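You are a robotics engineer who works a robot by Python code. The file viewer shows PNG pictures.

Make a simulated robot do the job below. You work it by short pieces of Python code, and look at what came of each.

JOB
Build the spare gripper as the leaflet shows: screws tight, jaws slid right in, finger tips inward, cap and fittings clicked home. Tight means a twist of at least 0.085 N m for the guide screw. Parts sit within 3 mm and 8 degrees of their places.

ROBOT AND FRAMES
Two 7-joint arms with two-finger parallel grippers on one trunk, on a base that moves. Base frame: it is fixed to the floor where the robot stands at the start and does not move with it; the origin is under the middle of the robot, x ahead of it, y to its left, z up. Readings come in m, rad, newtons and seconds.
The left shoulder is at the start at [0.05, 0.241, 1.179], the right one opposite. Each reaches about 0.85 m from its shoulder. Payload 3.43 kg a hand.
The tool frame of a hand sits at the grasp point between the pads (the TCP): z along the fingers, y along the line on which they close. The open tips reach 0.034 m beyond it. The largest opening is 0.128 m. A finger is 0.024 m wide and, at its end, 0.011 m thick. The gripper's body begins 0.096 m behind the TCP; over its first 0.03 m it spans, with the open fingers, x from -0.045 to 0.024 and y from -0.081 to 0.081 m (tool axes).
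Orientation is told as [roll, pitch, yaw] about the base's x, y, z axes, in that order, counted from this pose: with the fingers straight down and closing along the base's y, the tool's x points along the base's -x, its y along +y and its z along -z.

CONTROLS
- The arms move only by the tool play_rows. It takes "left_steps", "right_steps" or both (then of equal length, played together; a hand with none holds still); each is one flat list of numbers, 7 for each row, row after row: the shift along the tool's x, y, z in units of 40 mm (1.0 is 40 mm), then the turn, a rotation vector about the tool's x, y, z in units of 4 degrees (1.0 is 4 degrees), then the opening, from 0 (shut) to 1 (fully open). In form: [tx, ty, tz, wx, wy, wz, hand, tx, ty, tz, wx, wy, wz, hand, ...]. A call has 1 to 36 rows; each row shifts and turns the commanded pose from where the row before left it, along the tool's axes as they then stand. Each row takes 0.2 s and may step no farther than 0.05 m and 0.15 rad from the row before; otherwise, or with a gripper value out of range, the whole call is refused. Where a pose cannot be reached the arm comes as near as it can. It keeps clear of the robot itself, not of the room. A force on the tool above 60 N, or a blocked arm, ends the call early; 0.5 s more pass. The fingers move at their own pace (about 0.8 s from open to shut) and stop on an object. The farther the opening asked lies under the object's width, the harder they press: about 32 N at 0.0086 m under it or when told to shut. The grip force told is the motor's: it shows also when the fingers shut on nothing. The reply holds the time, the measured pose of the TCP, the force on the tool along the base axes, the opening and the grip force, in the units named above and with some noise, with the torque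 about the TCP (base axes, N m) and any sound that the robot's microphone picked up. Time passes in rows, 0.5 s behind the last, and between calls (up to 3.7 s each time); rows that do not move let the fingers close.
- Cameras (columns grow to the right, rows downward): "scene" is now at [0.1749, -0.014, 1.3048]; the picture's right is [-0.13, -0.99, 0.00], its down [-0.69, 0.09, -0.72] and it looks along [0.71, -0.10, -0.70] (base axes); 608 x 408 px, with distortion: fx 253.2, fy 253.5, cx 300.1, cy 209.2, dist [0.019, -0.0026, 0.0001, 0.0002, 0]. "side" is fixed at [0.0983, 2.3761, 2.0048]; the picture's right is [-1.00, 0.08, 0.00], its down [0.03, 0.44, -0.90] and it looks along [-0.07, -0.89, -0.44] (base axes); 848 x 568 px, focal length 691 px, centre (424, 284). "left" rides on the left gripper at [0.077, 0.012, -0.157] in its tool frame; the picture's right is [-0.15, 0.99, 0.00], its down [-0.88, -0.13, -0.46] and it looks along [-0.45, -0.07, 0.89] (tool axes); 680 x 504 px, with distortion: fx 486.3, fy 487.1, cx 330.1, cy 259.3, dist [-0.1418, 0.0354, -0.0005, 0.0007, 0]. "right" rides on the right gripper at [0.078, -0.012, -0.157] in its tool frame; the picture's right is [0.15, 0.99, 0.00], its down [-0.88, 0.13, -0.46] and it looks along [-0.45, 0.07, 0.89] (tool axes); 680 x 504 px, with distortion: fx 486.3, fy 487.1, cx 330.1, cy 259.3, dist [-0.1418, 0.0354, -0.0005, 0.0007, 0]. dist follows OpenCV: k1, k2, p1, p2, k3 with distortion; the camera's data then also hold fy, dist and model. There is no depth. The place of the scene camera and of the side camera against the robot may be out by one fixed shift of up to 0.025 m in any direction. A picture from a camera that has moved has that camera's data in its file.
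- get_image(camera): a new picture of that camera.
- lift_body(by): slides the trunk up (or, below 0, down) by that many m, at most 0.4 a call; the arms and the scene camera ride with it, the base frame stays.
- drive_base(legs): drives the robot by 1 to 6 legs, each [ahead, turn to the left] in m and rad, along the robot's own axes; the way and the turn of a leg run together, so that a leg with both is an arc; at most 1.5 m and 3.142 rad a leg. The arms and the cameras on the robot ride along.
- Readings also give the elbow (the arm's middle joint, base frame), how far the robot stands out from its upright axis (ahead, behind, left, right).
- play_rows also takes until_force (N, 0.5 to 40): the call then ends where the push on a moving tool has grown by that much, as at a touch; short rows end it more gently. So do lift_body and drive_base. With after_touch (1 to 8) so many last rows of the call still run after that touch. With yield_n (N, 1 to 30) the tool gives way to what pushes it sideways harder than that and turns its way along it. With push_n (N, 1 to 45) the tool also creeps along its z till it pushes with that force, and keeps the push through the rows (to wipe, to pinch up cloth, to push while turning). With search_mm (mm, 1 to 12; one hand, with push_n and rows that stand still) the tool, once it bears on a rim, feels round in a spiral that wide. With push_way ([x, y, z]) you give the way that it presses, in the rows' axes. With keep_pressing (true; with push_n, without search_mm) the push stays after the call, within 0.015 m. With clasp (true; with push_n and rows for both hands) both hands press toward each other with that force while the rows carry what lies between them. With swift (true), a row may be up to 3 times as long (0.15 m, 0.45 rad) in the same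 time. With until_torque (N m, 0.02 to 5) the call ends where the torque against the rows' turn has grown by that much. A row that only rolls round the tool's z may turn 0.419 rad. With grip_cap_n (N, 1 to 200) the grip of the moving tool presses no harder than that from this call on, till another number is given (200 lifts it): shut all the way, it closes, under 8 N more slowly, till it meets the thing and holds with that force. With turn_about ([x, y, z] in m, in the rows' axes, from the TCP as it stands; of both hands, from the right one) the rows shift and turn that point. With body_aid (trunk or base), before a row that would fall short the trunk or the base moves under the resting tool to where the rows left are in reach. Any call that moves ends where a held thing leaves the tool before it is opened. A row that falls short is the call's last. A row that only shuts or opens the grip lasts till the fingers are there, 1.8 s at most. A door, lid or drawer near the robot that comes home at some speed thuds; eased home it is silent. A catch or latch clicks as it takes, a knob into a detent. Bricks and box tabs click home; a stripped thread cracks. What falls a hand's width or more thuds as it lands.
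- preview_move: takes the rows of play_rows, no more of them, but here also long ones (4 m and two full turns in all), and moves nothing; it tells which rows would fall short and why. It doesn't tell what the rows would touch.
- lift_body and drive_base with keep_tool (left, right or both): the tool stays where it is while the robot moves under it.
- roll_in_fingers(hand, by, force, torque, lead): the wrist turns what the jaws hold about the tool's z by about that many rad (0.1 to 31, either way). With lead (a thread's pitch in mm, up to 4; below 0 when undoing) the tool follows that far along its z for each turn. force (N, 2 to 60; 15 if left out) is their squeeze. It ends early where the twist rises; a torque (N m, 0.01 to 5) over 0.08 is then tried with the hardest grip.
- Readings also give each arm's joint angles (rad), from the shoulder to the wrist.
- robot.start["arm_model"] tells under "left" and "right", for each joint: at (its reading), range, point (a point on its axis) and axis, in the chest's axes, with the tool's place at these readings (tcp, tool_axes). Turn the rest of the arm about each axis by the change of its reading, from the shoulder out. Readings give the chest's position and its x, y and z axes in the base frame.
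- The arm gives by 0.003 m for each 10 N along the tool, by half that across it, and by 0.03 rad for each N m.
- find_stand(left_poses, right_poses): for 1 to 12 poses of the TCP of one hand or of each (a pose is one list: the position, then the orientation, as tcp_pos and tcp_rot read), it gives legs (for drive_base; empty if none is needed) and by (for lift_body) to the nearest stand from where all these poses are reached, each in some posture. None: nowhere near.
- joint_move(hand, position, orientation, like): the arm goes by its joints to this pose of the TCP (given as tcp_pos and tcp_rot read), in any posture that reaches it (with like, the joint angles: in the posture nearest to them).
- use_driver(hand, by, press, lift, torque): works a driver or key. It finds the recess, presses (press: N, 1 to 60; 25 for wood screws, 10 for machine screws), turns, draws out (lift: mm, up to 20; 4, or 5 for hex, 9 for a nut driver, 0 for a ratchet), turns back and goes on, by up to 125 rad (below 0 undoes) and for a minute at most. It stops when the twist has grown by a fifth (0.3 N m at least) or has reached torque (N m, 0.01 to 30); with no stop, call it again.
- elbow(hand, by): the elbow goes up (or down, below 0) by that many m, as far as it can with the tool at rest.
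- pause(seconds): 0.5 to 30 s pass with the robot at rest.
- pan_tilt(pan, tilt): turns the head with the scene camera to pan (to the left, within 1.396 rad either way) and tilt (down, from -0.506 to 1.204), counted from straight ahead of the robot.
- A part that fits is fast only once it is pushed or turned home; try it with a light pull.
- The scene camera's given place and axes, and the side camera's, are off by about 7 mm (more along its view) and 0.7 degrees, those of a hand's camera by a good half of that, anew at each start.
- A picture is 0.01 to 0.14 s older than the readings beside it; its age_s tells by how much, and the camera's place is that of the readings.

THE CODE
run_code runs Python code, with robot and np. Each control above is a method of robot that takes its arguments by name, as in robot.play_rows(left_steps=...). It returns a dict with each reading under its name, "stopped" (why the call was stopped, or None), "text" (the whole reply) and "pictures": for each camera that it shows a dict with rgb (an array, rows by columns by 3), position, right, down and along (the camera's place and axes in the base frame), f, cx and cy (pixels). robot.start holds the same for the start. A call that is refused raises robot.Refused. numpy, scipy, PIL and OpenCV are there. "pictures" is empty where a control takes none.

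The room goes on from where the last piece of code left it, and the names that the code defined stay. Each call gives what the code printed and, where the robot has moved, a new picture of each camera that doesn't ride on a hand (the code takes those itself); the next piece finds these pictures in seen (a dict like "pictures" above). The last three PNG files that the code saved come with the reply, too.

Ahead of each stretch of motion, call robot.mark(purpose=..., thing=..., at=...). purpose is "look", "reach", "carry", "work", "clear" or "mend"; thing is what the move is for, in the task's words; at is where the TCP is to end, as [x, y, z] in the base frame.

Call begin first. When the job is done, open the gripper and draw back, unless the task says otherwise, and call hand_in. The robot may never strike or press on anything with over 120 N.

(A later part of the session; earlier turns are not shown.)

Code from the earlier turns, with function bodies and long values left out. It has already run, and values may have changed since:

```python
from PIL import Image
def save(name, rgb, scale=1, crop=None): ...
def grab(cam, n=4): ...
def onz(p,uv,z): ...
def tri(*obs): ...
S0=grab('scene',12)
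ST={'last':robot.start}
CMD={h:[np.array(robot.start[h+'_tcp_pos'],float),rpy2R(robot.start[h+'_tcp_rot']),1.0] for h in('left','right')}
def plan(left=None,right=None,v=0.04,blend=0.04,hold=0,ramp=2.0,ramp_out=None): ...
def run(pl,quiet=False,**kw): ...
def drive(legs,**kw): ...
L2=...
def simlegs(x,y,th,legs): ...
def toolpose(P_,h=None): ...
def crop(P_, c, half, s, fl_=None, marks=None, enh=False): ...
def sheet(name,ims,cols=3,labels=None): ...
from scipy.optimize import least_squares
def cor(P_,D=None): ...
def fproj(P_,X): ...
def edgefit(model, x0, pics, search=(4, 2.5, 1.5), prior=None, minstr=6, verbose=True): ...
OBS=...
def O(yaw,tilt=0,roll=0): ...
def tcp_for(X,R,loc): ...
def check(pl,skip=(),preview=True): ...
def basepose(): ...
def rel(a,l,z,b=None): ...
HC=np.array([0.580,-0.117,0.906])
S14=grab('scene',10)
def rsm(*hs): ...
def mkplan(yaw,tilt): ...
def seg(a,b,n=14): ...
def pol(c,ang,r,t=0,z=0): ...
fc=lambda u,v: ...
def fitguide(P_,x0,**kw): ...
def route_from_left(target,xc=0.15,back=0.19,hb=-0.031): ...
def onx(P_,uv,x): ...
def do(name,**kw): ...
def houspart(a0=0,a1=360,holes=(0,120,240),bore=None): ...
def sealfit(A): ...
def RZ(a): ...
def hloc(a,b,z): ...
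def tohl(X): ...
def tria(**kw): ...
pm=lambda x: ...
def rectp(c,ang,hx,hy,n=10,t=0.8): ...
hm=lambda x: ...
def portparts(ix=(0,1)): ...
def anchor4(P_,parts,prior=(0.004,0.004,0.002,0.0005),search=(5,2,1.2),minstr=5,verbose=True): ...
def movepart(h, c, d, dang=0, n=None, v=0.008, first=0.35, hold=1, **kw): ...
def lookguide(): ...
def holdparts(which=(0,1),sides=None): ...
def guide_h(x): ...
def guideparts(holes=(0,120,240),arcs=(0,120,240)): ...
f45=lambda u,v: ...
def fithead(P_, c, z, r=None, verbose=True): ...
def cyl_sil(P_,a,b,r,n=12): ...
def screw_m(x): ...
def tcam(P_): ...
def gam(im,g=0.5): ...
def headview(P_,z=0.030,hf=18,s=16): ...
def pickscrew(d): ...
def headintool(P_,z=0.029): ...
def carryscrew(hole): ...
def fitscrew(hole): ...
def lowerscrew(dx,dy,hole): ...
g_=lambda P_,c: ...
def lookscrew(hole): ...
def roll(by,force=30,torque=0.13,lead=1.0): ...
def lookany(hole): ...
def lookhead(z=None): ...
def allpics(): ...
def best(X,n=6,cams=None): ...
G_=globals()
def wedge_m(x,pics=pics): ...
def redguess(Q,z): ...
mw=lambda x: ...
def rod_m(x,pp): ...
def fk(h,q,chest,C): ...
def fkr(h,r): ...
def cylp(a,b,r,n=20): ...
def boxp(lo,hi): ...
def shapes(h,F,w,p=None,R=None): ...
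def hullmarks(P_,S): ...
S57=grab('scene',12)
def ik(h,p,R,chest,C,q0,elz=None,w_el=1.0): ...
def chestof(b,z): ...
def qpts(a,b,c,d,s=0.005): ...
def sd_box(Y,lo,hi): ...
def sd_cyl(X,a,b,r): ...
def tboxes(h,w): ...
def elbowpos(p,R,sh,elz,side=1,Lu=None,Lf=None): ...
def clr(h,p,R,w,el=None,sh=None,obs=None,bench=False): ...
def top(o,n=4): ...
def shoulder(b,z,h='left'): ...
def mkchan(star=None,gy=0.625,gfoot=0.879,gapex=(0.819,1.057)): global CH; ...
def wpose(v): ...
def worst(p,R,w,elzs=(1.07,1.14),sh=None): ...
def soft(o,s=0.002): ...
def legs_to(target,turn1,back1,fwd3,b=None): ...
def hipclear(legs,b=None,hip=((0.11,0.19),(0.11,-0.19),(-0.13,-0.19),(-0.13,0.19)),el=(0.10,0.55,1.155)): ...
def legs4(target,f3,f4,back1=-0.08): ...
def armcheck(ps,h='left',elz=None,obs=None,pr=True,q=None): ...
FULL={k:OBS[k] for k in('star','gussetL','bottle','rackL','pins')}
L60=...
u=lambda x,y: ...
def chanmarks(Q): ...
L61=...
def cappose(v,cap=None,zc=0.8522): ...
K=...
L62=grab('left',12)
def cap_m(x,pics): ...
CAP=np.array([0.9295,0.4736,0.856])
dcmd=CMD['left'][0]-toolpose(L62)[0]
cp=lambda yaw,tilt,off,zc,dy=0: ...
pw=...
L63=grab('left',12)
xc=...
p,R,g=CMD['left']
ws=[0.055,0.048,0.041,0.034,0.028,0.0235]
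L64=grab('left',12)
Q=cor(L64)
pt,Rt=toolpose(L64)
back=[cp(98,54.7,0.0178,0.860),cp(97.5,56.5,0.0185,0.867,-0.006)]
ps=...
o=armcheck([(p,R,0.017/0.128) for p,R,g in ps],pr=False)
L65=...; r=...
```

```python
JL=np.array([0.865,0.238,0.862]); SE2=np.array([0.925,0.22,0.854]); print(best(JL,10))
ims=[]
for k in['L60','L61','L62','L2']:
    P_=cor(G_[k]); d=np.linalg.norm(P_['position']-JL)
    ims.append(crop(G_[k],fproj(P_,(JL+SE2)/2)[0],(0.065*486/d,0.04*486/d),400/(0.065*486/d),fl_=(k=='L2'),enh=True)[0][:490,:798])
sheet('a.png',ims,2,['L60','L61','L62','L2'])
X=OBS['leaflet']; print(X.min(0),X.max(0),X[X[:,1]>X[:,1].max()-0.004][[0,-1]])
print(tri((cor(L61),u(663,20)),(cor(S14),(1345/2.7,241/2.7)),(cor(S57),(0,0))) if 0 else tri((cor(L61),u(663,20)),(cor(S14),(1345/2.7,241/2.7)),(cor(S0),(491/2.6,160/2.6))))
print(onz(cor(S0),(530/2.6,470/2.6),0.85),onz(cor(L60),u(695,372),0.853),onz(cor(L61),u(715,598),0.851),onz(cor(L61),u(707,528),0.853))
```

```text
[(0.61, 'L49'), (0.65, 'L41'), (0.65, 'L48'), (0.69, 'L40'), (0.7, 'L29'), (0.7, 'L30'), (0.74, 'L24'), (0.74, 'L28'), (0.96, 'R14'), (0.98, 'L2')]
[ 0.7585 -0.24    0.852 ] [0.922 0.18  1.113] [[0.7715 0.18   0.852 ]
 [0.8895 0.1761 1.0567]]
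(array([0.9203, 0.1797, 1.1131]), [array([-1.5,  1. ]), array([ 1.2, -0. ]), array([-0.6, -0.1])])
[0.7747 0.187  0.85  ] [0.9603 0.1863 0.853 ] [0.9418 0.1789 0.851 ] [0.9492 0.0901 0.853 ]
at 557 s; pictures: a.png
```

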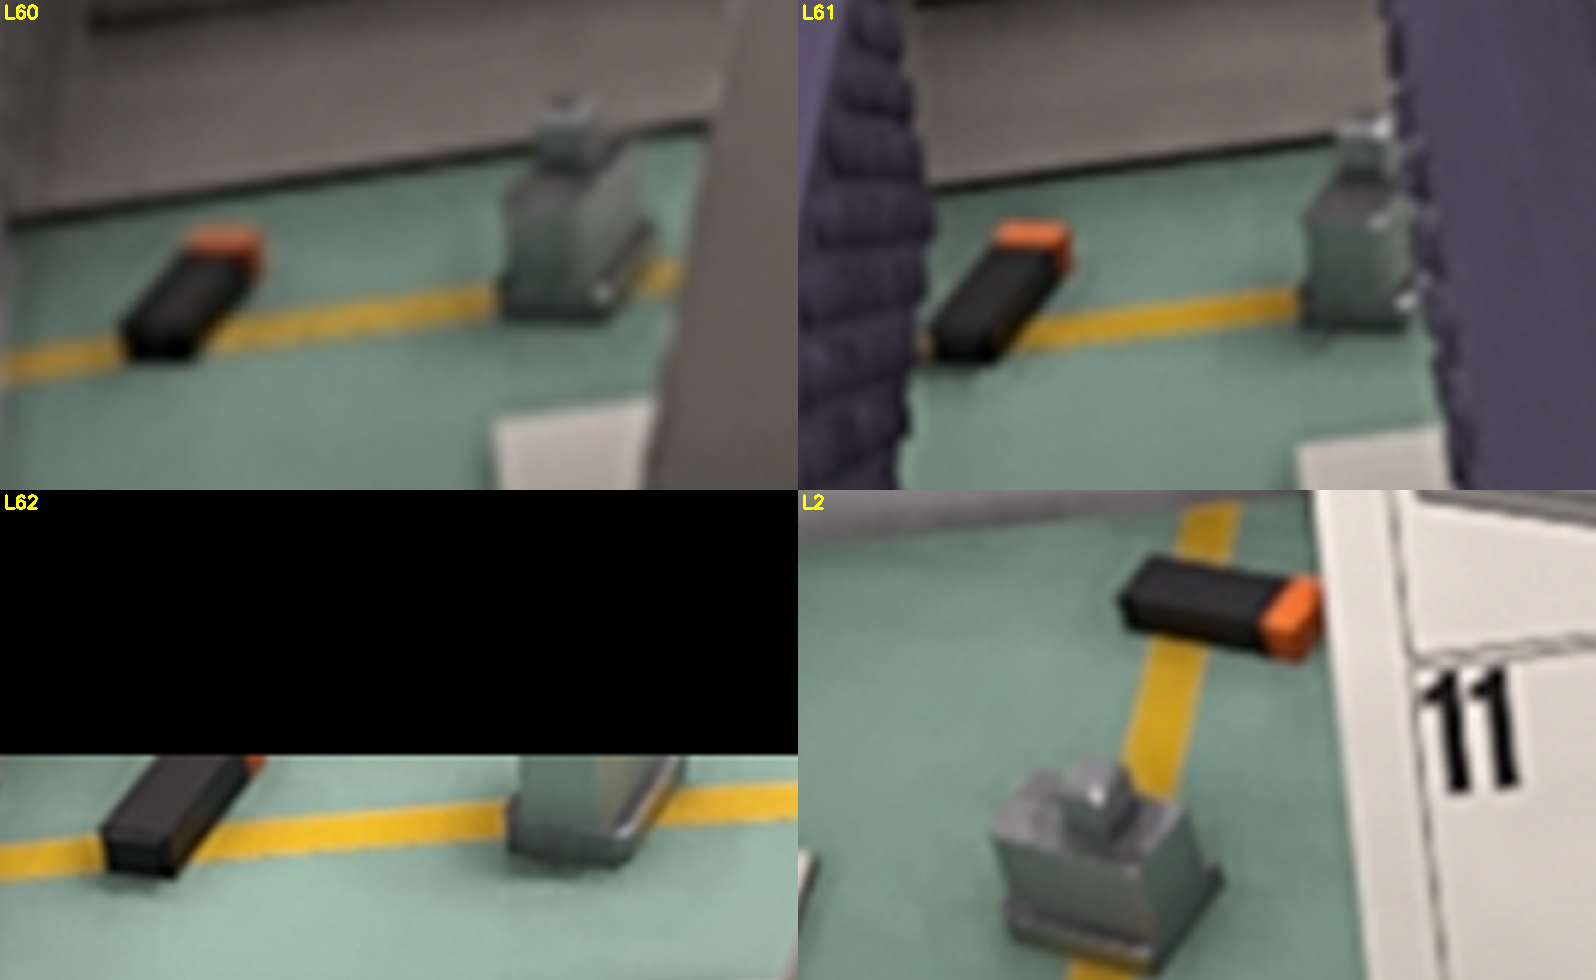

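```python
JM=np.array([0.513,0.014,0.865]); JR=np.array([0.9025,-0.4267,0.865])
def views(X,keys,half=0.028,px=400):
    ims=[]
    for k in keys:
        P_=G_[k]; Q=cor(P_); d=np.linalg.norm(Q['position']-X); hf=half*P_['f']/d
        ims.append(crop(P_,fproj(Q,X)[0],hf,px/2/hf+1e-6,fl_=bool(Q['down'][2]>0),enh=True)[0][:px,:px])
    return ims
bm=best(JM,40); print(bm); br=best(JR,8); print(br)
keys=['L56','L57','R32','R56','L58','R58','L43','L35','R24','R25','L24','R26']
sheet('a.png',views(JM,keys),4,keys)
keys=[k for _,k in br]; sheet('b.png',views(JR,keys),4,keys)
```

```text
[(0.59, 'R25'), (0.59, 'R26'), (0.63, 'L22'), (0.63, 'L23'), (0.63, 'R10'), (0.64, 'R9'), (0.66, 'L45'), (0.66, 'L47'), (0.67, 'L56'), (0.67, 'L57'), (0.69, 'L12'), (0.69, 'L13'), (0.69, 'R24'), (0.7, 'L21'), (0.7, 'L43'), (0.7, 'L44'), (0.7, 'L51'), (0.7, 'R8'), (0.71, 'L42'), (0.71, 'L53'), (0.72, 'L20'), (0.72, 'L33'), (0.72, 'L34'), (0.74, 'L11'), (0.75, 'L50'), (0.76, 'L31'), (0.76, 'L32'), (0.77, 'L58'), (0.96, 'R27'), (0.96, 'R29'), (0.96, 'R31'), (0.96, 'R32'), (0.96, 'R33'), (0.96, 'R34'), (0.96, 'R35'), (0.96, 'R36'), (0.96, 'R37'), (0.96, 'R42'), (0.96, 'R44'), (0.96, 'R50')]
[(0.53, 'L5'), (0.53, 'L6'), (0.63, 'L4'), (0.63, 'L4b'), (0.95, 'L3'), (1.15, 'R2'), (1.15, 'R3'), (1.46, 'L58')]
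at 557 s; pictures: a.png, b.png
```

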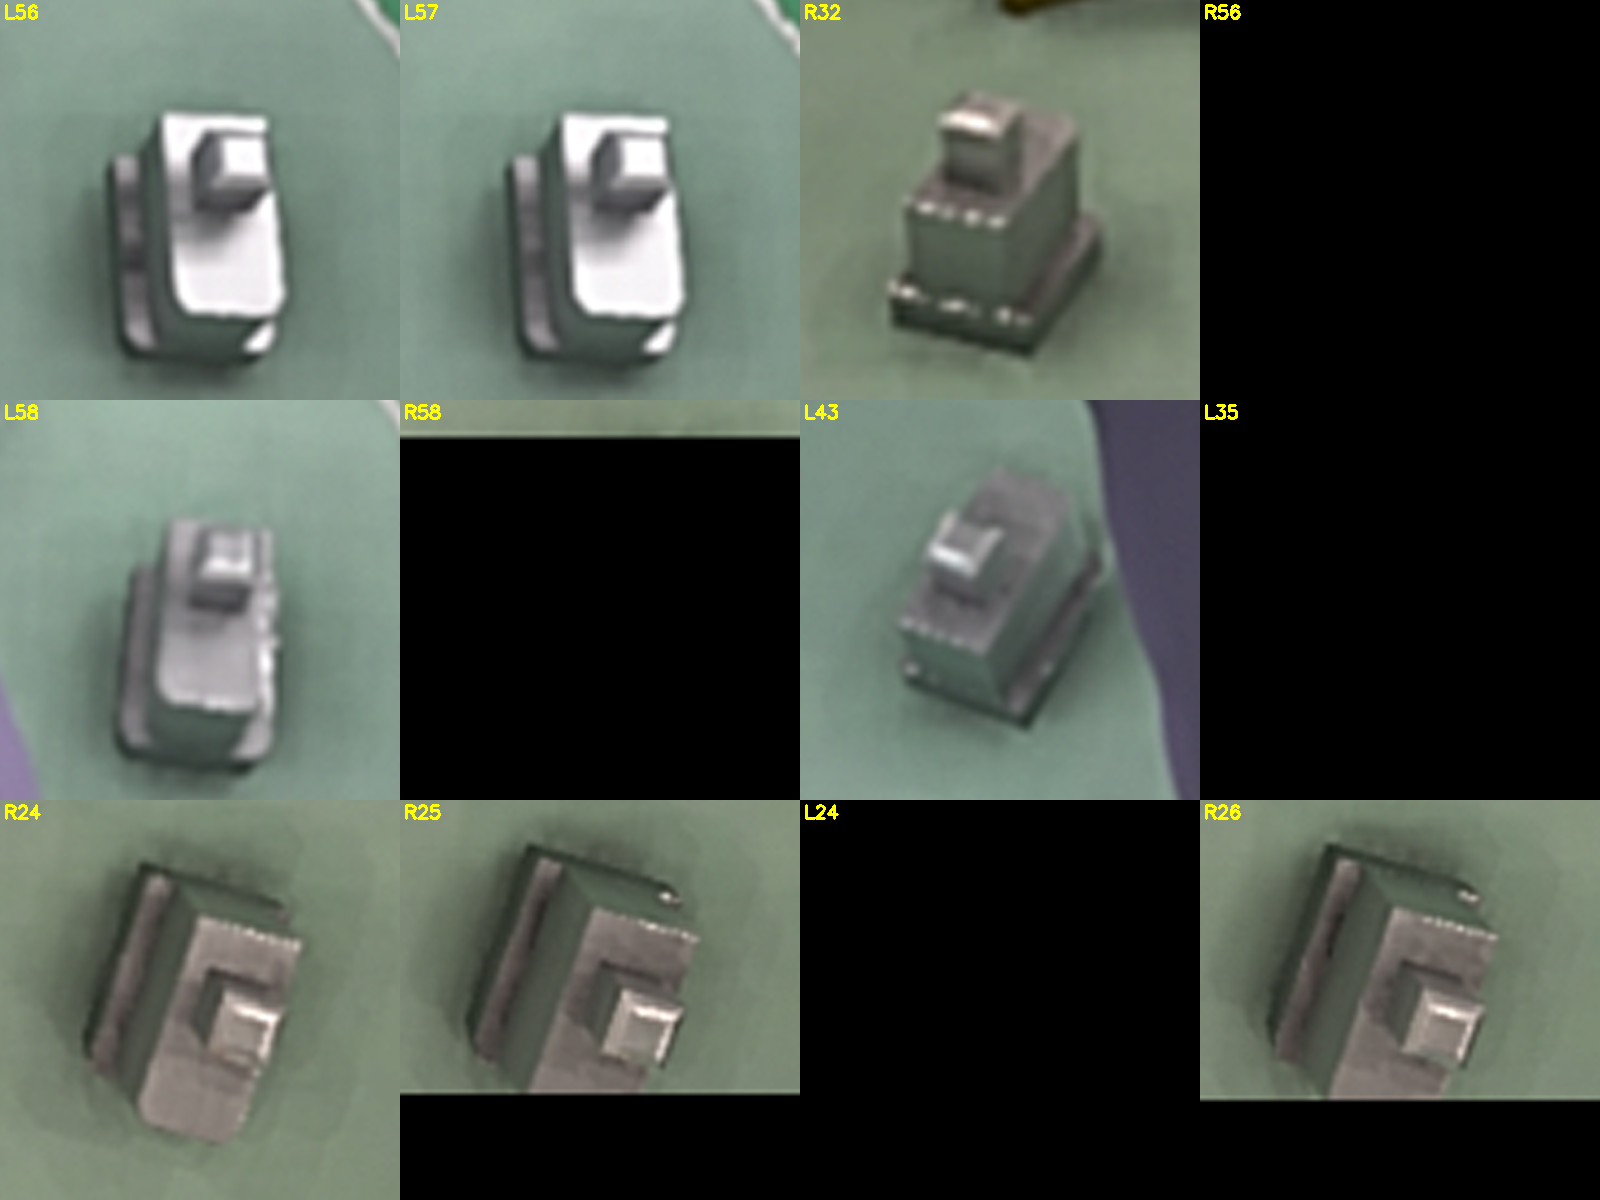

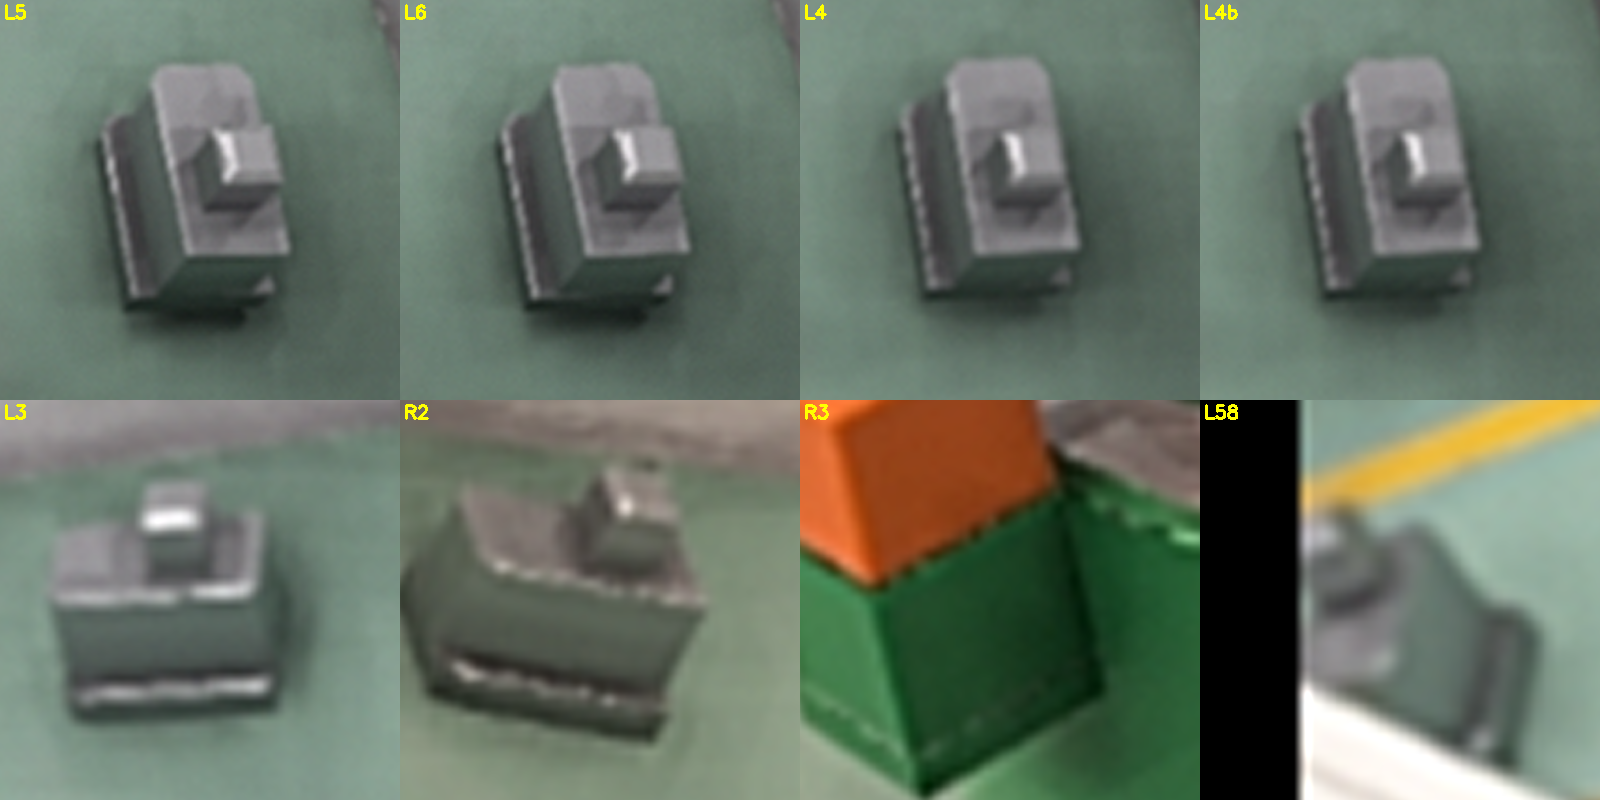

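```python
JD=dict(L=0.028,Wb=0.014,Wf=0.020,Hf=0.004,Hb=0.021,Pc=0.004,Pw=0.008,Ph=0.030)
def jaw_edges(c,R,cam,D=None,which=None,n=10):
    # c: middle of the underside; R columns: outward, sideways, up. Only edges that face the camera or are outlines.
    D=D or JD; L,Wb,Wf,Hf,Hb,Pc,Pw,Ph=[D[k] for k in('L','Wb','Wf','Hf','Hb','Pc','Pw','Ph')]
    v=(cam-c)@R; sy=np.sign(v[1]); E={}
    E['tn']=((-L/2+0.003,sy*Wb/2,Hb),(L/2-0.001,sy*Wb/2,Hb)); E['tf']=((-L/2+0.003,-sy*Wb/2,Hb),(L/2-0.001,-sy*Wb/2,Hb))
    E['to']=((L/2,-Wb/2+0.001,Hb),(L/2,Wb/2-0.001,Hb)); E['ti']=((-L/2,-Wb/2+0.003,Hb),(-L/2,Wb/2-0.003,Hb))
    E['fn']=((-L/2+0.003,sy*Wf/2,0),(L/2-0.001,sy*Wf/2,0))
    E['fe']=((L/2,-Wf/2+0.001,0),(L/2,Wf/2-0.001,0)) if v[0]>0 else ((-L/2,-Wf/2+0.003,0),(-L/2,Wf/2-0.003,0))
    h=Pw/2; sx=np.sign(v[0]-Pc)
    E['pf']=((Pc-h+0.001,-sy*h,Ph),(Pc+h-0.001,-sy*h,Ph)); E['pe']=((Pc-sx*h,-h+0.001,Ph),(Pc-sx*h,h-0.001,Ph))
    E['pn']=((Pc-h+0.001,sy*h,Hb),(Pc+h-0.001,sy*h,Hb)); E['pb']=((Pc+sx*h,-h+0.001,Hb),(Pc+sx*h,h-0.001,Hb))
    return [c+seg(a,b,n if k[0]!='p' else 5)@R.T for k,(a,b) in E.items() if which is None or k in which]
def jaw_wire(c,R,D=None):
    D=D or JD; L,Wb,Wf,Hf,Hb,Pc,Pw,Ph=[D[k] for k in('L','Wb','Wf','Hf','Hb','Pc','Pw','Ph')]; out=[]
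    for x0,x1,w,z in((-L/2,L/2,Wf,0),(-L/2,L/2,Wb,Hb),(Pc-Pw/2,Pc+Pw/2,Pw,Ph)):
        out.append(c+np.array([(x0,-w/2,z),(x1,-w/2,z),(x1,w/2,z),(x0,w/2,z),(x0,-w/2,z)])@R.T)
    return out
def pix(X,k,xy,half=0.028,px=400):
    P_=G_[k]; Q=cor(P_); d=np.linalg.norm(Q['position']-X); hf=half*P_['f']/d; return crop(P_,fproj(Q,X)[0],hf,px/2/hf+1e-6,fl_=bool(Q['down'][2]>0))[1](*xy)
obsM={'L56':[(162,115),(268,120)],'R32':[(205,222),(105,203)],'L43':[(187,252),(100,222)],'R24':[(198,115),(302,141)]}
for j in(0,1): print(tri(*[(cor(G_[k]),pix(JM,k,v[j])) for k,v in obsM.items()]))
```

```text
(array([0.5116, 0.0024, 0.8691]), [array([ 0.4, -0.5]), array([-0.3, -0. ]), array([-0.7, -1.3]), array([ 0.1, -1.5])])
(array([0.4998, 0.0096, 0.8685]), [array([-0. , -0.6]), array([-0.4,  0. ]), array([-0.1, -1.2]), array([ 0.4, -1.8])])
at 557 s; pictures: none, as the robot has not moved
```

```python
keys=['L56','R32','L43','R24','L58','L53']; pp=[cor(G_[k]) for k in keys]
a0=np.arctan2(0.0024-0.0096,0.5116-0.4998)-np.pi/2; c0=np.array([0.5057,0.006,0.85])-0.014*np.array([np.cos(a0),np.sin(a0),0]); print(np.degrees(a0),c0)
names=list(JD)
def jm(x):
    D=dict(zip(names,x[3:11])); out=[]
    for i,P_ in enumerate(pp):
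        c=np.array([x[0],x[1],0.85])+x[11+3*i:14+3*i]; out+=[(e,[i]) for e in jaw_edges(c,RZ(x[2]*10),P_['position'],D)]
    return out
x0=[c0[0],c0[1],a0/10]+[0.028,0.014,0.020,0.004,0.019,0.004,0.008,0.028]+[0]*18
xj=edgefit(jm,x0,pp,search=(3,2,1.5,1.0),prior=[1,1,1]+[0.002,0.002,0.002,1e-4,0.002,0.002,0.001,0.002]+[0.0015]*18,minstr=5)
D=dict(zip(names,xj[3:11])); print({k:round(v*1e3,1) for k,v in D.items()},np.degrees(xj[2]*10))
ims=[]
for i,P_ in enumerate(pp):
    c=np.array([xj[0],xj[1],0.85])+xj[11+3*i:14+3*i]; hf=0.026*486/np.linalg.norm(P_['position']-c)
    ims.append(crop(P_,fproj(P_,c+[0,0,0.014])[0],hf,270/hf,fl_=bool(P_['down'][2]>0),marks=[fproj(P_,e) for e in jaw_edges(c,RZ(xj[2]*10),P_['position'],D)])[0][:538,:538])
sheet('a.png',ims,3,keys)
```

```text
-121.39026810418771 [0.513 0.018 0.85 ]
fit [0.51303, 0.01793, -0.21235, 0.02772, 0.0138, 0.02052, 0.004, 0.01923, 0.00394, 0.00765, 0.02818, 0.0004, -0.00024, -0.00045, 2e-05, 0.00025, -0.00137, -0.00084, 0.00012, 0.00022, -0.00071, -0.00074, -0.00133, 0.00095, 0.00087, 0.00066, 0.00015, -0.00018, 0.00068] sd(mm) [0.78 0.84 0.39 0.13 0.1  0.21 0.1  0.16 0.08 0.13 0.25 0.85 0.89 1.14 0.81 1.42 1.08 0.8  0.94 1.21 0.78 0.97 1.56 0.89 1.02 1.44 0.81 0.98 1.06] n 406 med px 0.15
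{'L': np.float64(27.7), 'Wb': np.float64(13.8), 'Wf': np.float64(20.5), 'Hf': np.float64(4.0), 'Hb': np.float64(19.2), 'Pc': np.float64(3.9), 'Pw': np.float64(7.6), 'Ph': np.float64(28.2)} -121.6700934770546
at 557 s; pictures: a.png
```

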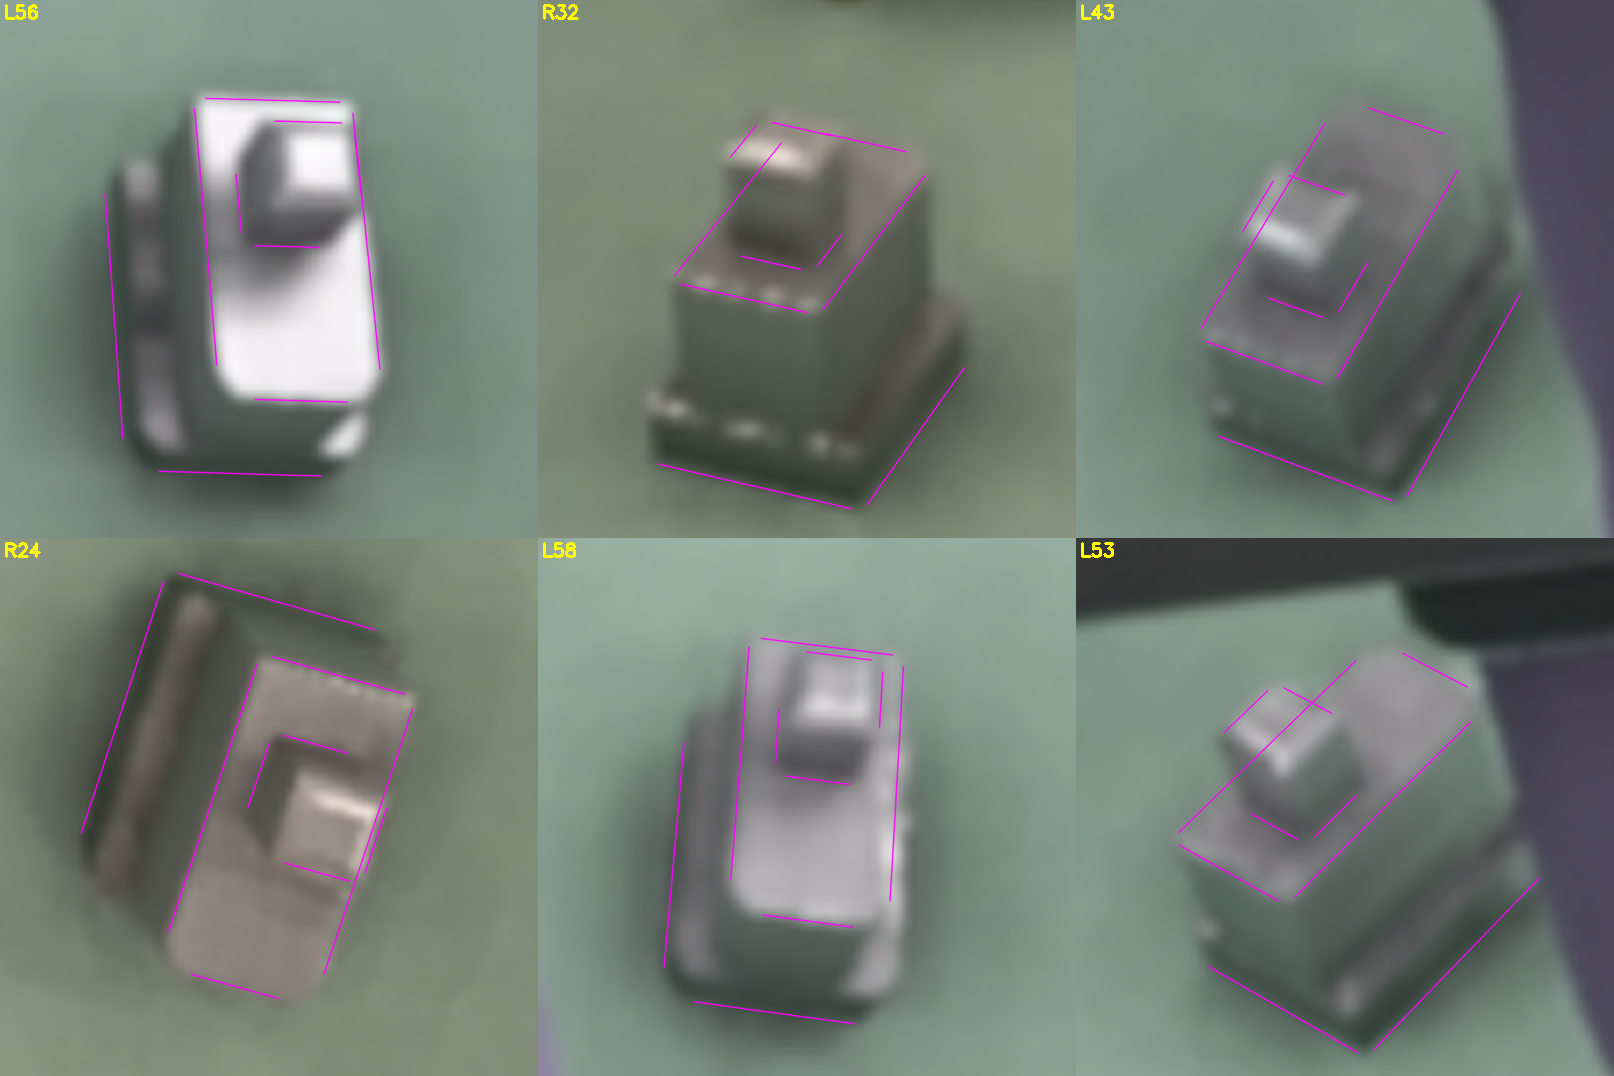

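```python
JD.update(L=0.0278,Wb=0.0139,Wf=0.0203,Hb=0.0193,Pc=0.004,Pw=0.0077,Ph=0.0282)
def fitjaw(pp,c,a,z=0.85,search=(4,2.5,1.5,1.0),which=None,zs=0.0003,name='a.png',show=True):
    m=lambda x:[(e,[i]) for i,P_ in enumerate(pp) for e in jaw_edges(np.array(x[:3]),RZ(x[3]*10),P_['position'],which=which)]
    x=edgefit(m,[c[0],c[1],z,np.radians(a)/10],pp,search=search,prior=[1,1,zs,1],minstr=5); ims=[]
    for i,P_ in enumerate(pp):
        hf=0.03*P_['f']/np.linalg.norm(P_['position']-x[:3])
        ims.append(crop(P_,fproj(P_,x[:3]+[0,0,0.014])[0],hf,270/hf,fl_=bool(P_['down'][2]>0),marks=[fproj(P_,e) for e in jaw_edges(x[:3],RZ(x[3]*10),P_['position'],which=which)])[0][:538,:538])
    if show: sheet(name,ims,min(3,len(ims)))
    print('jaw',x[:3].round(4),np.degrees(x[3]*10).round(1)); return x[:3],np.degrees(x[3]*10)
def cpx(k,xy):
    P_=cor(G_[k]); d=np.linalg.norm(P_['position']-JL); return crop(G_[k],fproj(P_,(JL+SE2)/2)[0],(0.065*486/d,0.04*486/d),400/(0.065*486/d),fl_=(k=='L2'))[1](*xy)
A_=onz(cor(L2),cpx('L2',(205,462)),0.85); B_=onz(cor(L2),cpx('L2',(355,487)),0.85); print(A_,B_,np.degrees(np.arctan2(*(B_-A_)[1::-1])))
aJ=np.degrees(np.arctan2(*(B_-A_)[1::-1])); cJ=B_+RZ(np.radians(aJ))@[-0.014,0.010,0]
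cJL,aJL=fitjaw([cor(L2),cor(L61)],cJ,aJ)
for k,xy,z in[('L2',(320,108),0.858),('L2',(357,65),0.858),('L2',(505,143),0.858),('L2',(522,97),0.858),('L62',(102,340),0.858),('L62',(168,348),0.858),('L62',(175,388),0.85),('L61',(205,222),0.858),('L61',(268,224),0.858)]: print(k,onz(cor(G_[k]),cpx(k,xy),z).round(4))
```

```text
[0.8621 0.2559 0.85  ] [0.8541 0.2319 0.85  ] -108.36590056107228
fit [0.86771, 0.23969, 0.85016, -0.19925] sd(mm) [0.15 0.11 0.12 1.35] n 92 med px 0.22
jaw [0.8677 0.2397 0.8502] -114.2
L2 [0.9302 0.2476 0.858 ]
L2 [0.9402 0.2428 0.858 ]
L2 [0.9162 0.2146 0.858 ]
L2 [0.9271 0.2129 0.858 ]
L62 [0.9395 0.2471 0.858 ]
L62 [0.9294 0.2513 0.858 ]
L62 [0.9297 0.2491 0.85  ]
L61 [0.928  0.2098 0.858 ]
L61 [0.9171 0.214  0.858 ]
at 557 s; pictures: a.png
```

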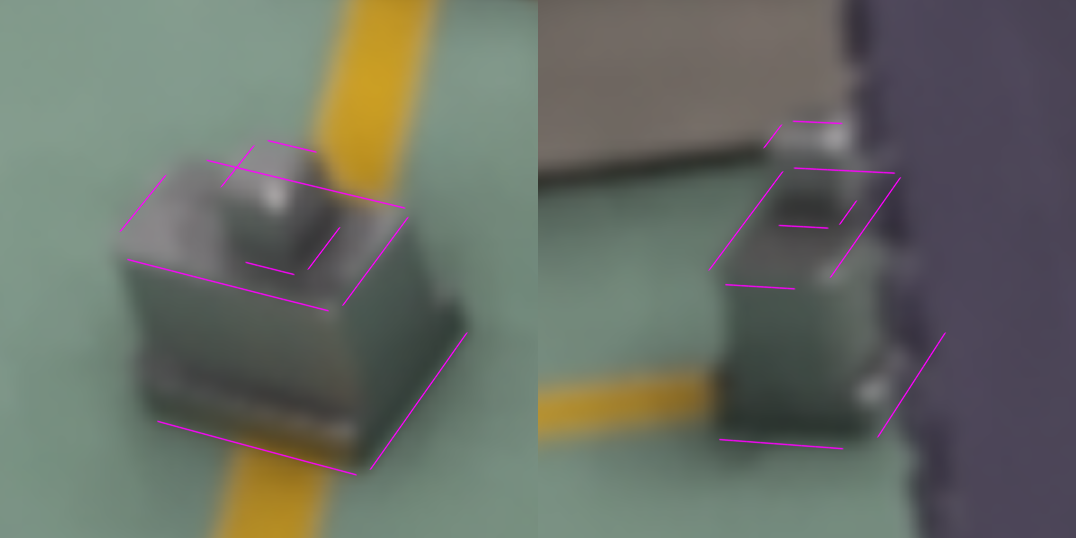

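```python
BG=np.array([0.27,0.30,0.12]); b=basepose(); hd=np.degrees(b[2]); rsm('right')
robot.mark(purpose='carry',thing='cap',at=[0.577,-0.098,0.965])
pl=plan(left=[(np.array([0.888,0.745,1.035]),O(89,84),0),(np.array([0.83,0.805,1.045]),O(86,80),0),(np.array([0.695,0.755,1.065]),O(72,70),0),(np.array([0.60,0.52,1.08]),O(56,62),0),(rel(0.42,-0.05,1.08),O(93+hd,58),0)],
        right=[(rel(0.27,-0.38,1.05),O(-95+hd,35),0.25),(rel(0.152,-0.537,1.0),O(-142+hd,60),0.3)],v=0.035,blend=0.04)
o=armcheck([(p,R,0.13) for p,R,g in pl['left']],obs=FULL,pr=False); print([x[3][0] for x in o])
if check(pl):
    r=run(pl); print(r['left_elbow'],r['right_elbow'],r['stands out'],r['left_joint angles'],r['right_joint angles'])
    def legs3(target,f1,f3):
        b=basepose()
        def L_(v): return [[f1,float(v[0])],[float(v[1]),0.0],[f3,float(target[2]-b[2]-v[0])]]
        return L_(least_squares(lambda v:simlegs(*b,L_(v))[:2]-target[:2],[-0.8,0.3]).x)
    e=RZ(-b[2])@(np.array(r['left_elbow'])-[b[0],b[1],0]); print(e)
    for f1,f3 in((-0.05,0.06),(-0.05,0.1),(0,0.08)):
        l=legs3(BG,f1,f3); print(np.round(l,3).tolist(),simlegs(*basepose(),l[:1]).round(3),simlegs(*basepose(),l[:2]).round(3),hipclear(l,hip=((0.05,0.16),(0.05,-0.16),(-0.145,-0.16),(-0.145,0.16)),el=e))
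```

```text
[('body/star', 11.5), ('body/star', 17.2), ('body/wall', 22.1), ('body/wall', 23.3), ('body/wall', 27.0), ('tip+/star', 33.8), ('fore/bottle', 37.8), ('wrist/bottle', 33.8), ('wrist/bottle', 43.5), ('tip-/star', 44.1), ('tip-/star', 60.5), ('fin-/star', 81.6), ('fin-/star', 93.2), ('body/star', 81.1), ('body/star', 73.8), ('body/star', 78.3), ('body/star', 85.3), ('tip+/pins', 91.0), ('tip+/pins', 97.7), ('tip+/pins', 112.8), ('fore/star', 116.6), ('fore/star', 116.2), ('fore/star', 118.6), ('fore/star', 124.7), ('elbow/star', 129.9), ('elbow/star', 129.7)]
left 26 rows; min clearance [(7.5, 'star', 0, 0), (15.3, 'star', 0, 1), (18.1, 'wall', 0, 2)]
right 26 rows; min clearance [(999, '', 0, 0), (999, '', 0, 1), (999, '', 0, 2)]
every row is in reach
left pos [0.5483 0.342  1.0815] rpy [ 0.2 58.  49.2] err mm [0.8 0.7 1.5] F [0.0, -0.6, -0.5] T [-0.05, 0.06, -0.02] w 0.0159 gf 23.0
right pos [0.0166 0.1773 0.9999] rpy [  0.1  60.1 173.7] err mm [ 0.2  0.  -0.1] F [0.6, -0.2, 0.1] T [-0.01, -0.01, 0.0] w 0.0434 gf 0.1
  t 562.9 stopped: None | base [0.2789, 0.6696, -0.768] chest z 1.1788 ["left joints allow a turn about the tool's z of: [2.094, -4.189]", "right joints allow a turn about the tool's z of: [5.934, -1.396]", 'stops so far: 2']
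[0.7657, 0.7643, 1.3027] [-0.1561, 0.4985, 1.1486] [0.481, 0.28, 0.475, 0.717] [-1.038, 2.529, 1.023, 1.965, -0.328, 0.374, -1.063] [1.674, 2.56, -1.74, 1.714, -0.618, 1.454, -1.616]
[0.283  0.4058 1.3027]
[[-0.05, -0.884], [0.378, 0.0], [0.06, 1.772]] [ 0.263  0.713 -1.652] [ 0.232  0.336 -1.652] (array([0.089, 0.31 , 0.304, 0.143, 0.052]), array([0.27, 0.3 , 0.12]))
[[-0.05, -0.957], [0.355, 0.0], [0.1, 1.845]] [ 0.264  0.713 -1.725] [ 0.21   0.362 -1.725] (array([0.09 , 0.309, 0.303, 0.143, 0.045]), array([0.27, 0.3 , 0.12]))
[[0.0, -0.98], [0.323, 0.0], [0.08, 1.869]] [ 0.28   0.668 -1.749] [ 0.223  0.35  -1.749] (array([0.096, 0.326, 0.341, 0.141, 0.026]), array([0.27, 0.3 , 0.12]))
at 563 s; pictures: scene, side
```

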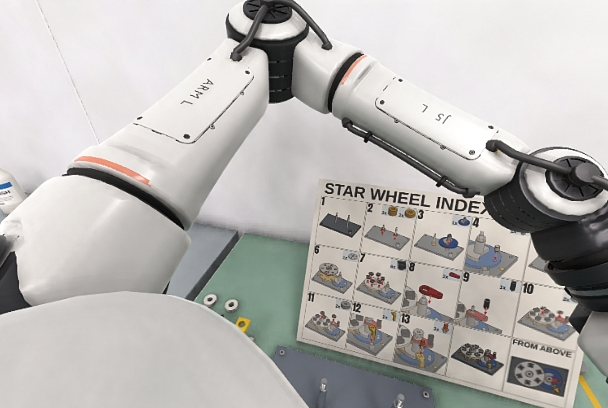

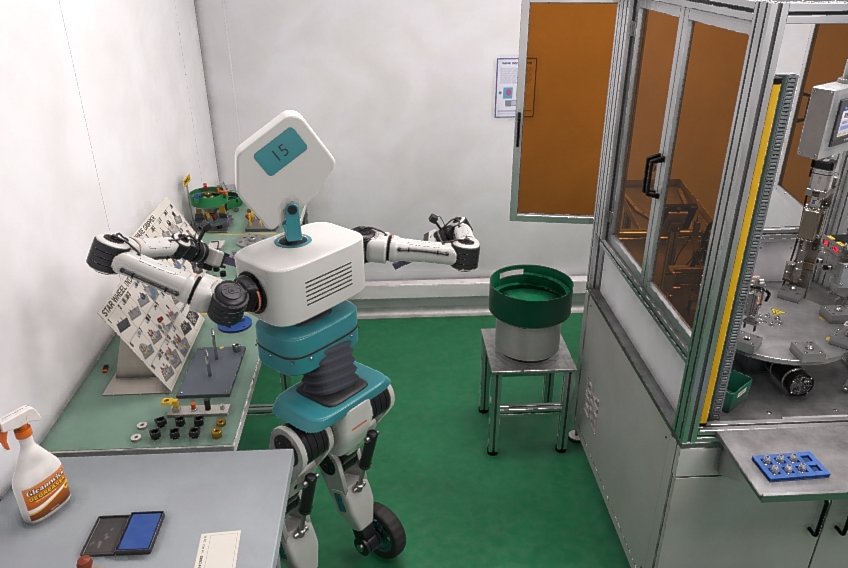

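```python
q0=np.array(ST['last']['left_joint angles'])
OB2=dict(FULL); OB2.update({k:OBS[k] for k in('leaflet','rod','housing')})
def jsim(h,qa,qb,b,z=1.179,n=13,w=0.017,obs=OB2,pr=True):
    ch,C=chestof(b,z); out=[]; pa=fk(h,qa,ch,C)['p']; pb=fk(h,qb,ch,C)['p']; u_=(pb-pa)/max(1e-6,np.linalg.norm(pb-pa))
    for s_ in np.linspace(0,1,n):
        F=fk(h,qa+(qb-qa)*s_,ch,C); d=F['p']-pa; t=np.clip(d@u_,0,np.linalg.norm(pb-pa))
        out.append((F['p'].round(3).tolist(),round(float(np.linalg.norm(d-t*u_)),3),F['pts'][3].round(2).tolist(),top(clr(h,F['p'],F['R'],w,F['pts'][3],F['pts'][1],obs=obs),1)))
    if pr:
        for o in out: print(*o)
    return out
for b_ in [np.array([0.27,0.30,-0.5]),np.array([0.25,0.22,-0.5])]:
    ch,C=chestof(b_,1.179); Rc=O(80,53.7); pc=tcp_for(HC+[0,0,0.12],Rc,(-0.01,0,0.033))
    qb,F,e=ik('left',pc,Rc,ch,C,np.array([1.3,0.4,-1.4,1.7,-0.5,0.6,-0.8]),1.15); print(b_,qb.round(2),e,F['pts'][3])
    jsim('left',q0,qb,b_)
```

```text
[ 0.27  0.3  -0.5 ] [ 1.47  0.18 -1.41  1.67 -1.92  0.81  0.32] 3.840433961705862e-07 [0.716  0.3711 1.1501]
[0.615, 0.056, 1.082] 0.0 [0.71, 0.52, 1.3] [('wrist/star', 133.6)]
[0.735, 0.12, 1.102] 0.138 [0.69, 0.59, 1.32] [('body/star', 79.9)]
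[0.824, 0.203, 1.124] 0.259 [0.65, 0.66, 1.31] [('motor/star', 30.2)]
[0.881, 0.285, 1.13] 0.354 [0.62, 0.71, 1.28] [('fin+/star', 10.7)]
[0.91, 0.344, 1.113] 0.413 [0.6, 0.74, 1.23] [('motor/star', 4.3)]
[0.921, 0.364, 1.079] 0.434 [0.6, 0.75, 1.17] [('motor/star', -11.7)]
[0.918, 0.339, 1.043] 0.416 [0.6, 0.74, 1.11] [('flange/star', -32.5)]
[0.9, 0.274, 1.018] 0.365 [0.63, 0.7, 1.07] [('wrist/star', -29.9)]
[0.865, 0.185, 1.013] 0.289 [0.66, 0.65, 1.04] [('wrist/star', -30.6)]
[0.809, 0.09, 1.025] 0.205 [0.69, 0.58, 1.03] [('wrist/star', -13.6)]
[0.735, 0.006, 1.043] 0.132 [0.71, 0.51, 1.05] [('elbow/star', 23.9)]
[0.655, -0.056, 1.055] 0.062 [0.72, 0.44, 1.09] [('elbow/star', 34.0)]
[0.584, -0.097, 1.054] 0.0 [0.72, 0.37, 1.15] [('elbow/star', 67.5)]
[ 0.25  0.22 -0.5 ] [ 1.46  0.44 -1.4   1.94 -1.89  0.81  0.32] 4.3262202679913917e-07 [0.7166 0.3709 1.15  ]
[0.595, -0.024, 1.082] 0.0 [0.69, 0.44, 1.3] [('fore/star', 165.0)]
[0.699, 0.037, 1.096] 0.121 [0.67, 0.51, 1.32] [('body/leaflet', 138.8)]
[0.776, 0.111, 1.114] 0.228 [0.64, 0.57, 1.32] [('motor/star', 80.7)]
[0.826, 0.183, 1.121] 0.312 [0.61, 0.62, 1.3] [('motor/star', 32.8)]
[0.852, 0.236, 1.112] 0.367 [0.58, 0.65, 1.26] [('fin-/star', 13.8)]
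[0.86, 0.259, 1.09] 0.388 [0.58, 0.67, 1.21] [('fin+/star', -2.5)]
[0.856, 0.246, 1.064] 0.376 [0.58, 0.67, 1.15] [('body/star', -23.1)]
[0.84, 0.201, 1.045] 0.335 [0.6, 0.64, 1.11] [('body/star', -23.7)]
[0.81, 0.135, 1.038] 0.271 [0.63, 0.6, 1.08] [('body/star', 0.3)]
[0.764, 0.061, 1.043] 0.193 [0.66, 0.55, 1.06] [('wrist/star', 43.0)]
[0.706, -0.008, 1.053] 0.115 [0.69, 0.49, 1.07] [('elbow/star', 54.2)]
[0.641, -0.061, 1.059] 0.053 [0.71, 0.43, 1.1] [('elbow/star', 50.2)]
[0.584, -0.097, 1.054] 0.0 [0.72, 0.37, 1.15] [('elbow/star', 67.0)]
at 563 s; pictures: none, as the robot has not moved
```

```python
BG1=np.array([0.268,0.285,-0.9]); ch,C=chestof(BG1,1.179)
for dz in(0.10,0.04):
    Rc=O(68,53.7); pc=tcp_for(HC+[0,0,dz],Rc,(-0.01,0,0.033)); qb,F,e=ik('left',pc,Rc,ch,C,q0,1.27); print(qb.round(2),round(e,4),F['pts'][3].round(3))
l=legs3(BG1,-0.03,0.04); print(np.round(l,3).tolist(),simlegs(*basepose(),l[:1]).round(3),simlegs(*basepose(),l[:2]).round(3),hipclear(l,hip=((0.05,0.16),(0.05,-0.16),(-0.145,-0.16),(-0.145,0.16)),el=(0.283,0.406,1.30)))
robot.mark(purpose='carry',thing='cap',at=[0.587,-0.099,0.965])
r=drive(l)
r=do('pan_tilt',pan=0.02,tilt=0.72)
```

```text
[-1.13  2.43  1.02  2.01 -1.69  0.3   0.39] 0.0 [0.778 0.336 1.274]
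[-1.13  2.54  0.8   1.99  0.52 -0.12 -1.85] 0.0 [0.768 0.305 1.279]
[[-0.03, -0.838], [0.373, 0.0], [0.04, 0.706]] [ 0.269  0.695 -1.606] [ 0.256  0.322 -1.606] (array([0.093, 0.316, 0.319, 0.14 , 0.047]), array([ 0.268,  0.285, -0.9  ]))
left pos [ 0.4054 -0.0992  1.0808] rpy [ 0.1 58.  28.8] err mm [0. 0. 0.] F [0.0, 0.2, -0.2] T [-0.01, 0.05, -0.01] w 0.0159 gf 23.1
right pos [-0.1504 -0.0679  0.9999] rpy [  0.   60.  153.4] err mm [0. 0. 0.] F [0.3, -0.2, -0.4] T [0.01, -0.01, -0.03] w 0.0384 gf 0.0
  t 573.0 stopped: stopped in leg 3: the robot was blocked (the scanner: something stands in the base's way); the commanded pose is now the measured one | base [0.2681, 0.3003, -1.127] chest z 1.1761 ['stops so far: 3', "stopped in leg 3: the robot was blocked (the scanner: something stands in the base's way); the commanded pose is now the measured one"]
stands out [0.481, 0.28, 0.475, 0.716] chest [0.2672, 0.3001, 1.1761] [[0.4337, -0.901, 0.0], [0.901, 0.4337, 0.0], [0.0, 0.0, 1.0]]
at 575 s; pictures: scene, side
```

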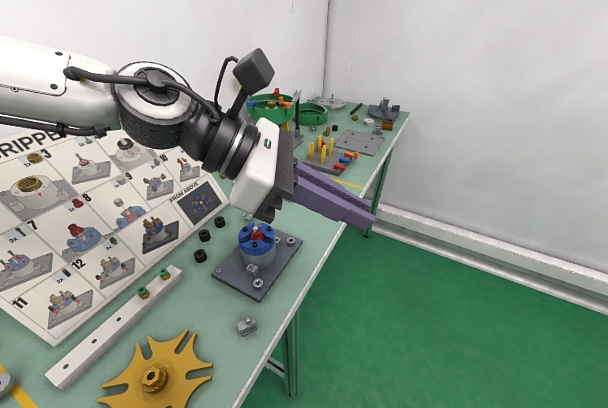

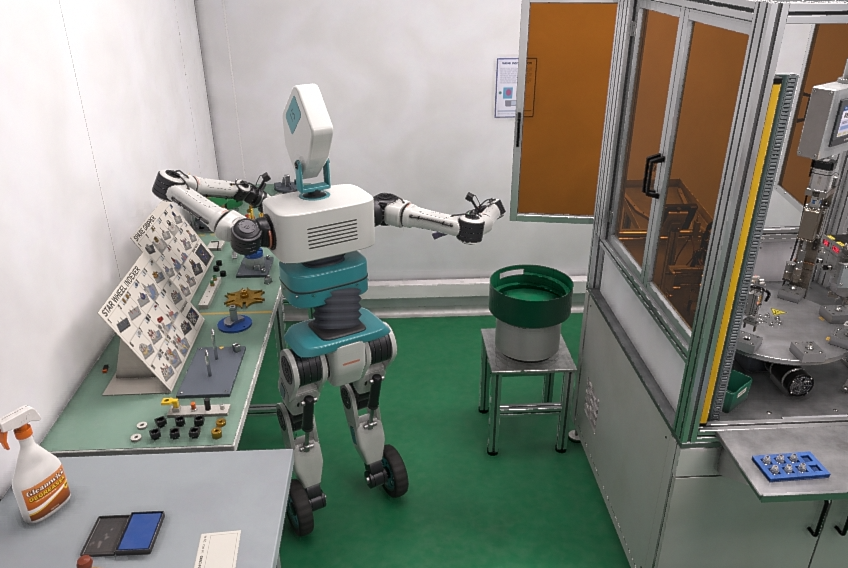

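```python
L66=grab('left',16); Q64=cor(L64); pt,Rt=toolpose(L64)
def capfit_m(x,P_,up=np.array([0,0,1.])):
    # x: top centre xyz, r_top, r_body, height
    e1=P_['position']-x[:3]; e1=e1-up*(e1@up); e1/=np.linalg.norm(e1); e2=np.cross(up,e1)
    c=lambda z,r,a0,a1,n:x[:3]+up*z+r*(np.cos(np.radians(np.linspace(a0,a1,n)))[:,None]*e1+np.sin(np.radians(np.linspace(a0,a1,n)))[:,None]*e2)
    return [(c(0,x[3],130,230,14),),(c(0,x[3],-50,50,14),),(c(-x[5],x[4],-45,45,14),)]
c0=pt+Rt@[-0.0065,0,0.0285]
x64=edgefit(lambda x:capfit_m(x,Q64),[c0[0],c0[1],0.862,0.0075,0.0085,0.012],[Q64],search=(5,3,1.5),prior=[1,1,0.0003,1,0.0002,1],minstr=4)
print('top in tool',(x64[:3]-pt)@Rt,'up in tool',Rt[2])
ims=[gam(crop(P_,fproj(Q64,x64[:3]-[0,0,0.005])[0],(33,33),8,fl_=False,marks=mk)[0],0.7) for P_,mk in((L64,[fproj(Q64,q[0]) for q in capfit_m(x64,Q64)]),(L65,[fproj(Q64,q[0]) for q in capfit_m(x64,Q64)]),(L66,[fproj(Q64,q[0]) for q in capfit_m(x64,Q64)]),(L64,None),(L65,None),(L66,None))]
sheet('a.png',ims,3)
```

```text
fit [0.9109, 0.47059, 0.86201, 0.00738, 0.00857, 0.01318] sd(mm) [0.1  0.17 0.3  0.05 0.23 0.58] n 47 med px 0.12
top in tool [-0.0049 -0.      0.0275] up in tool [ 0.8038 -0.0019 -0.5949]
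at 575 s; pictures: a.png
```

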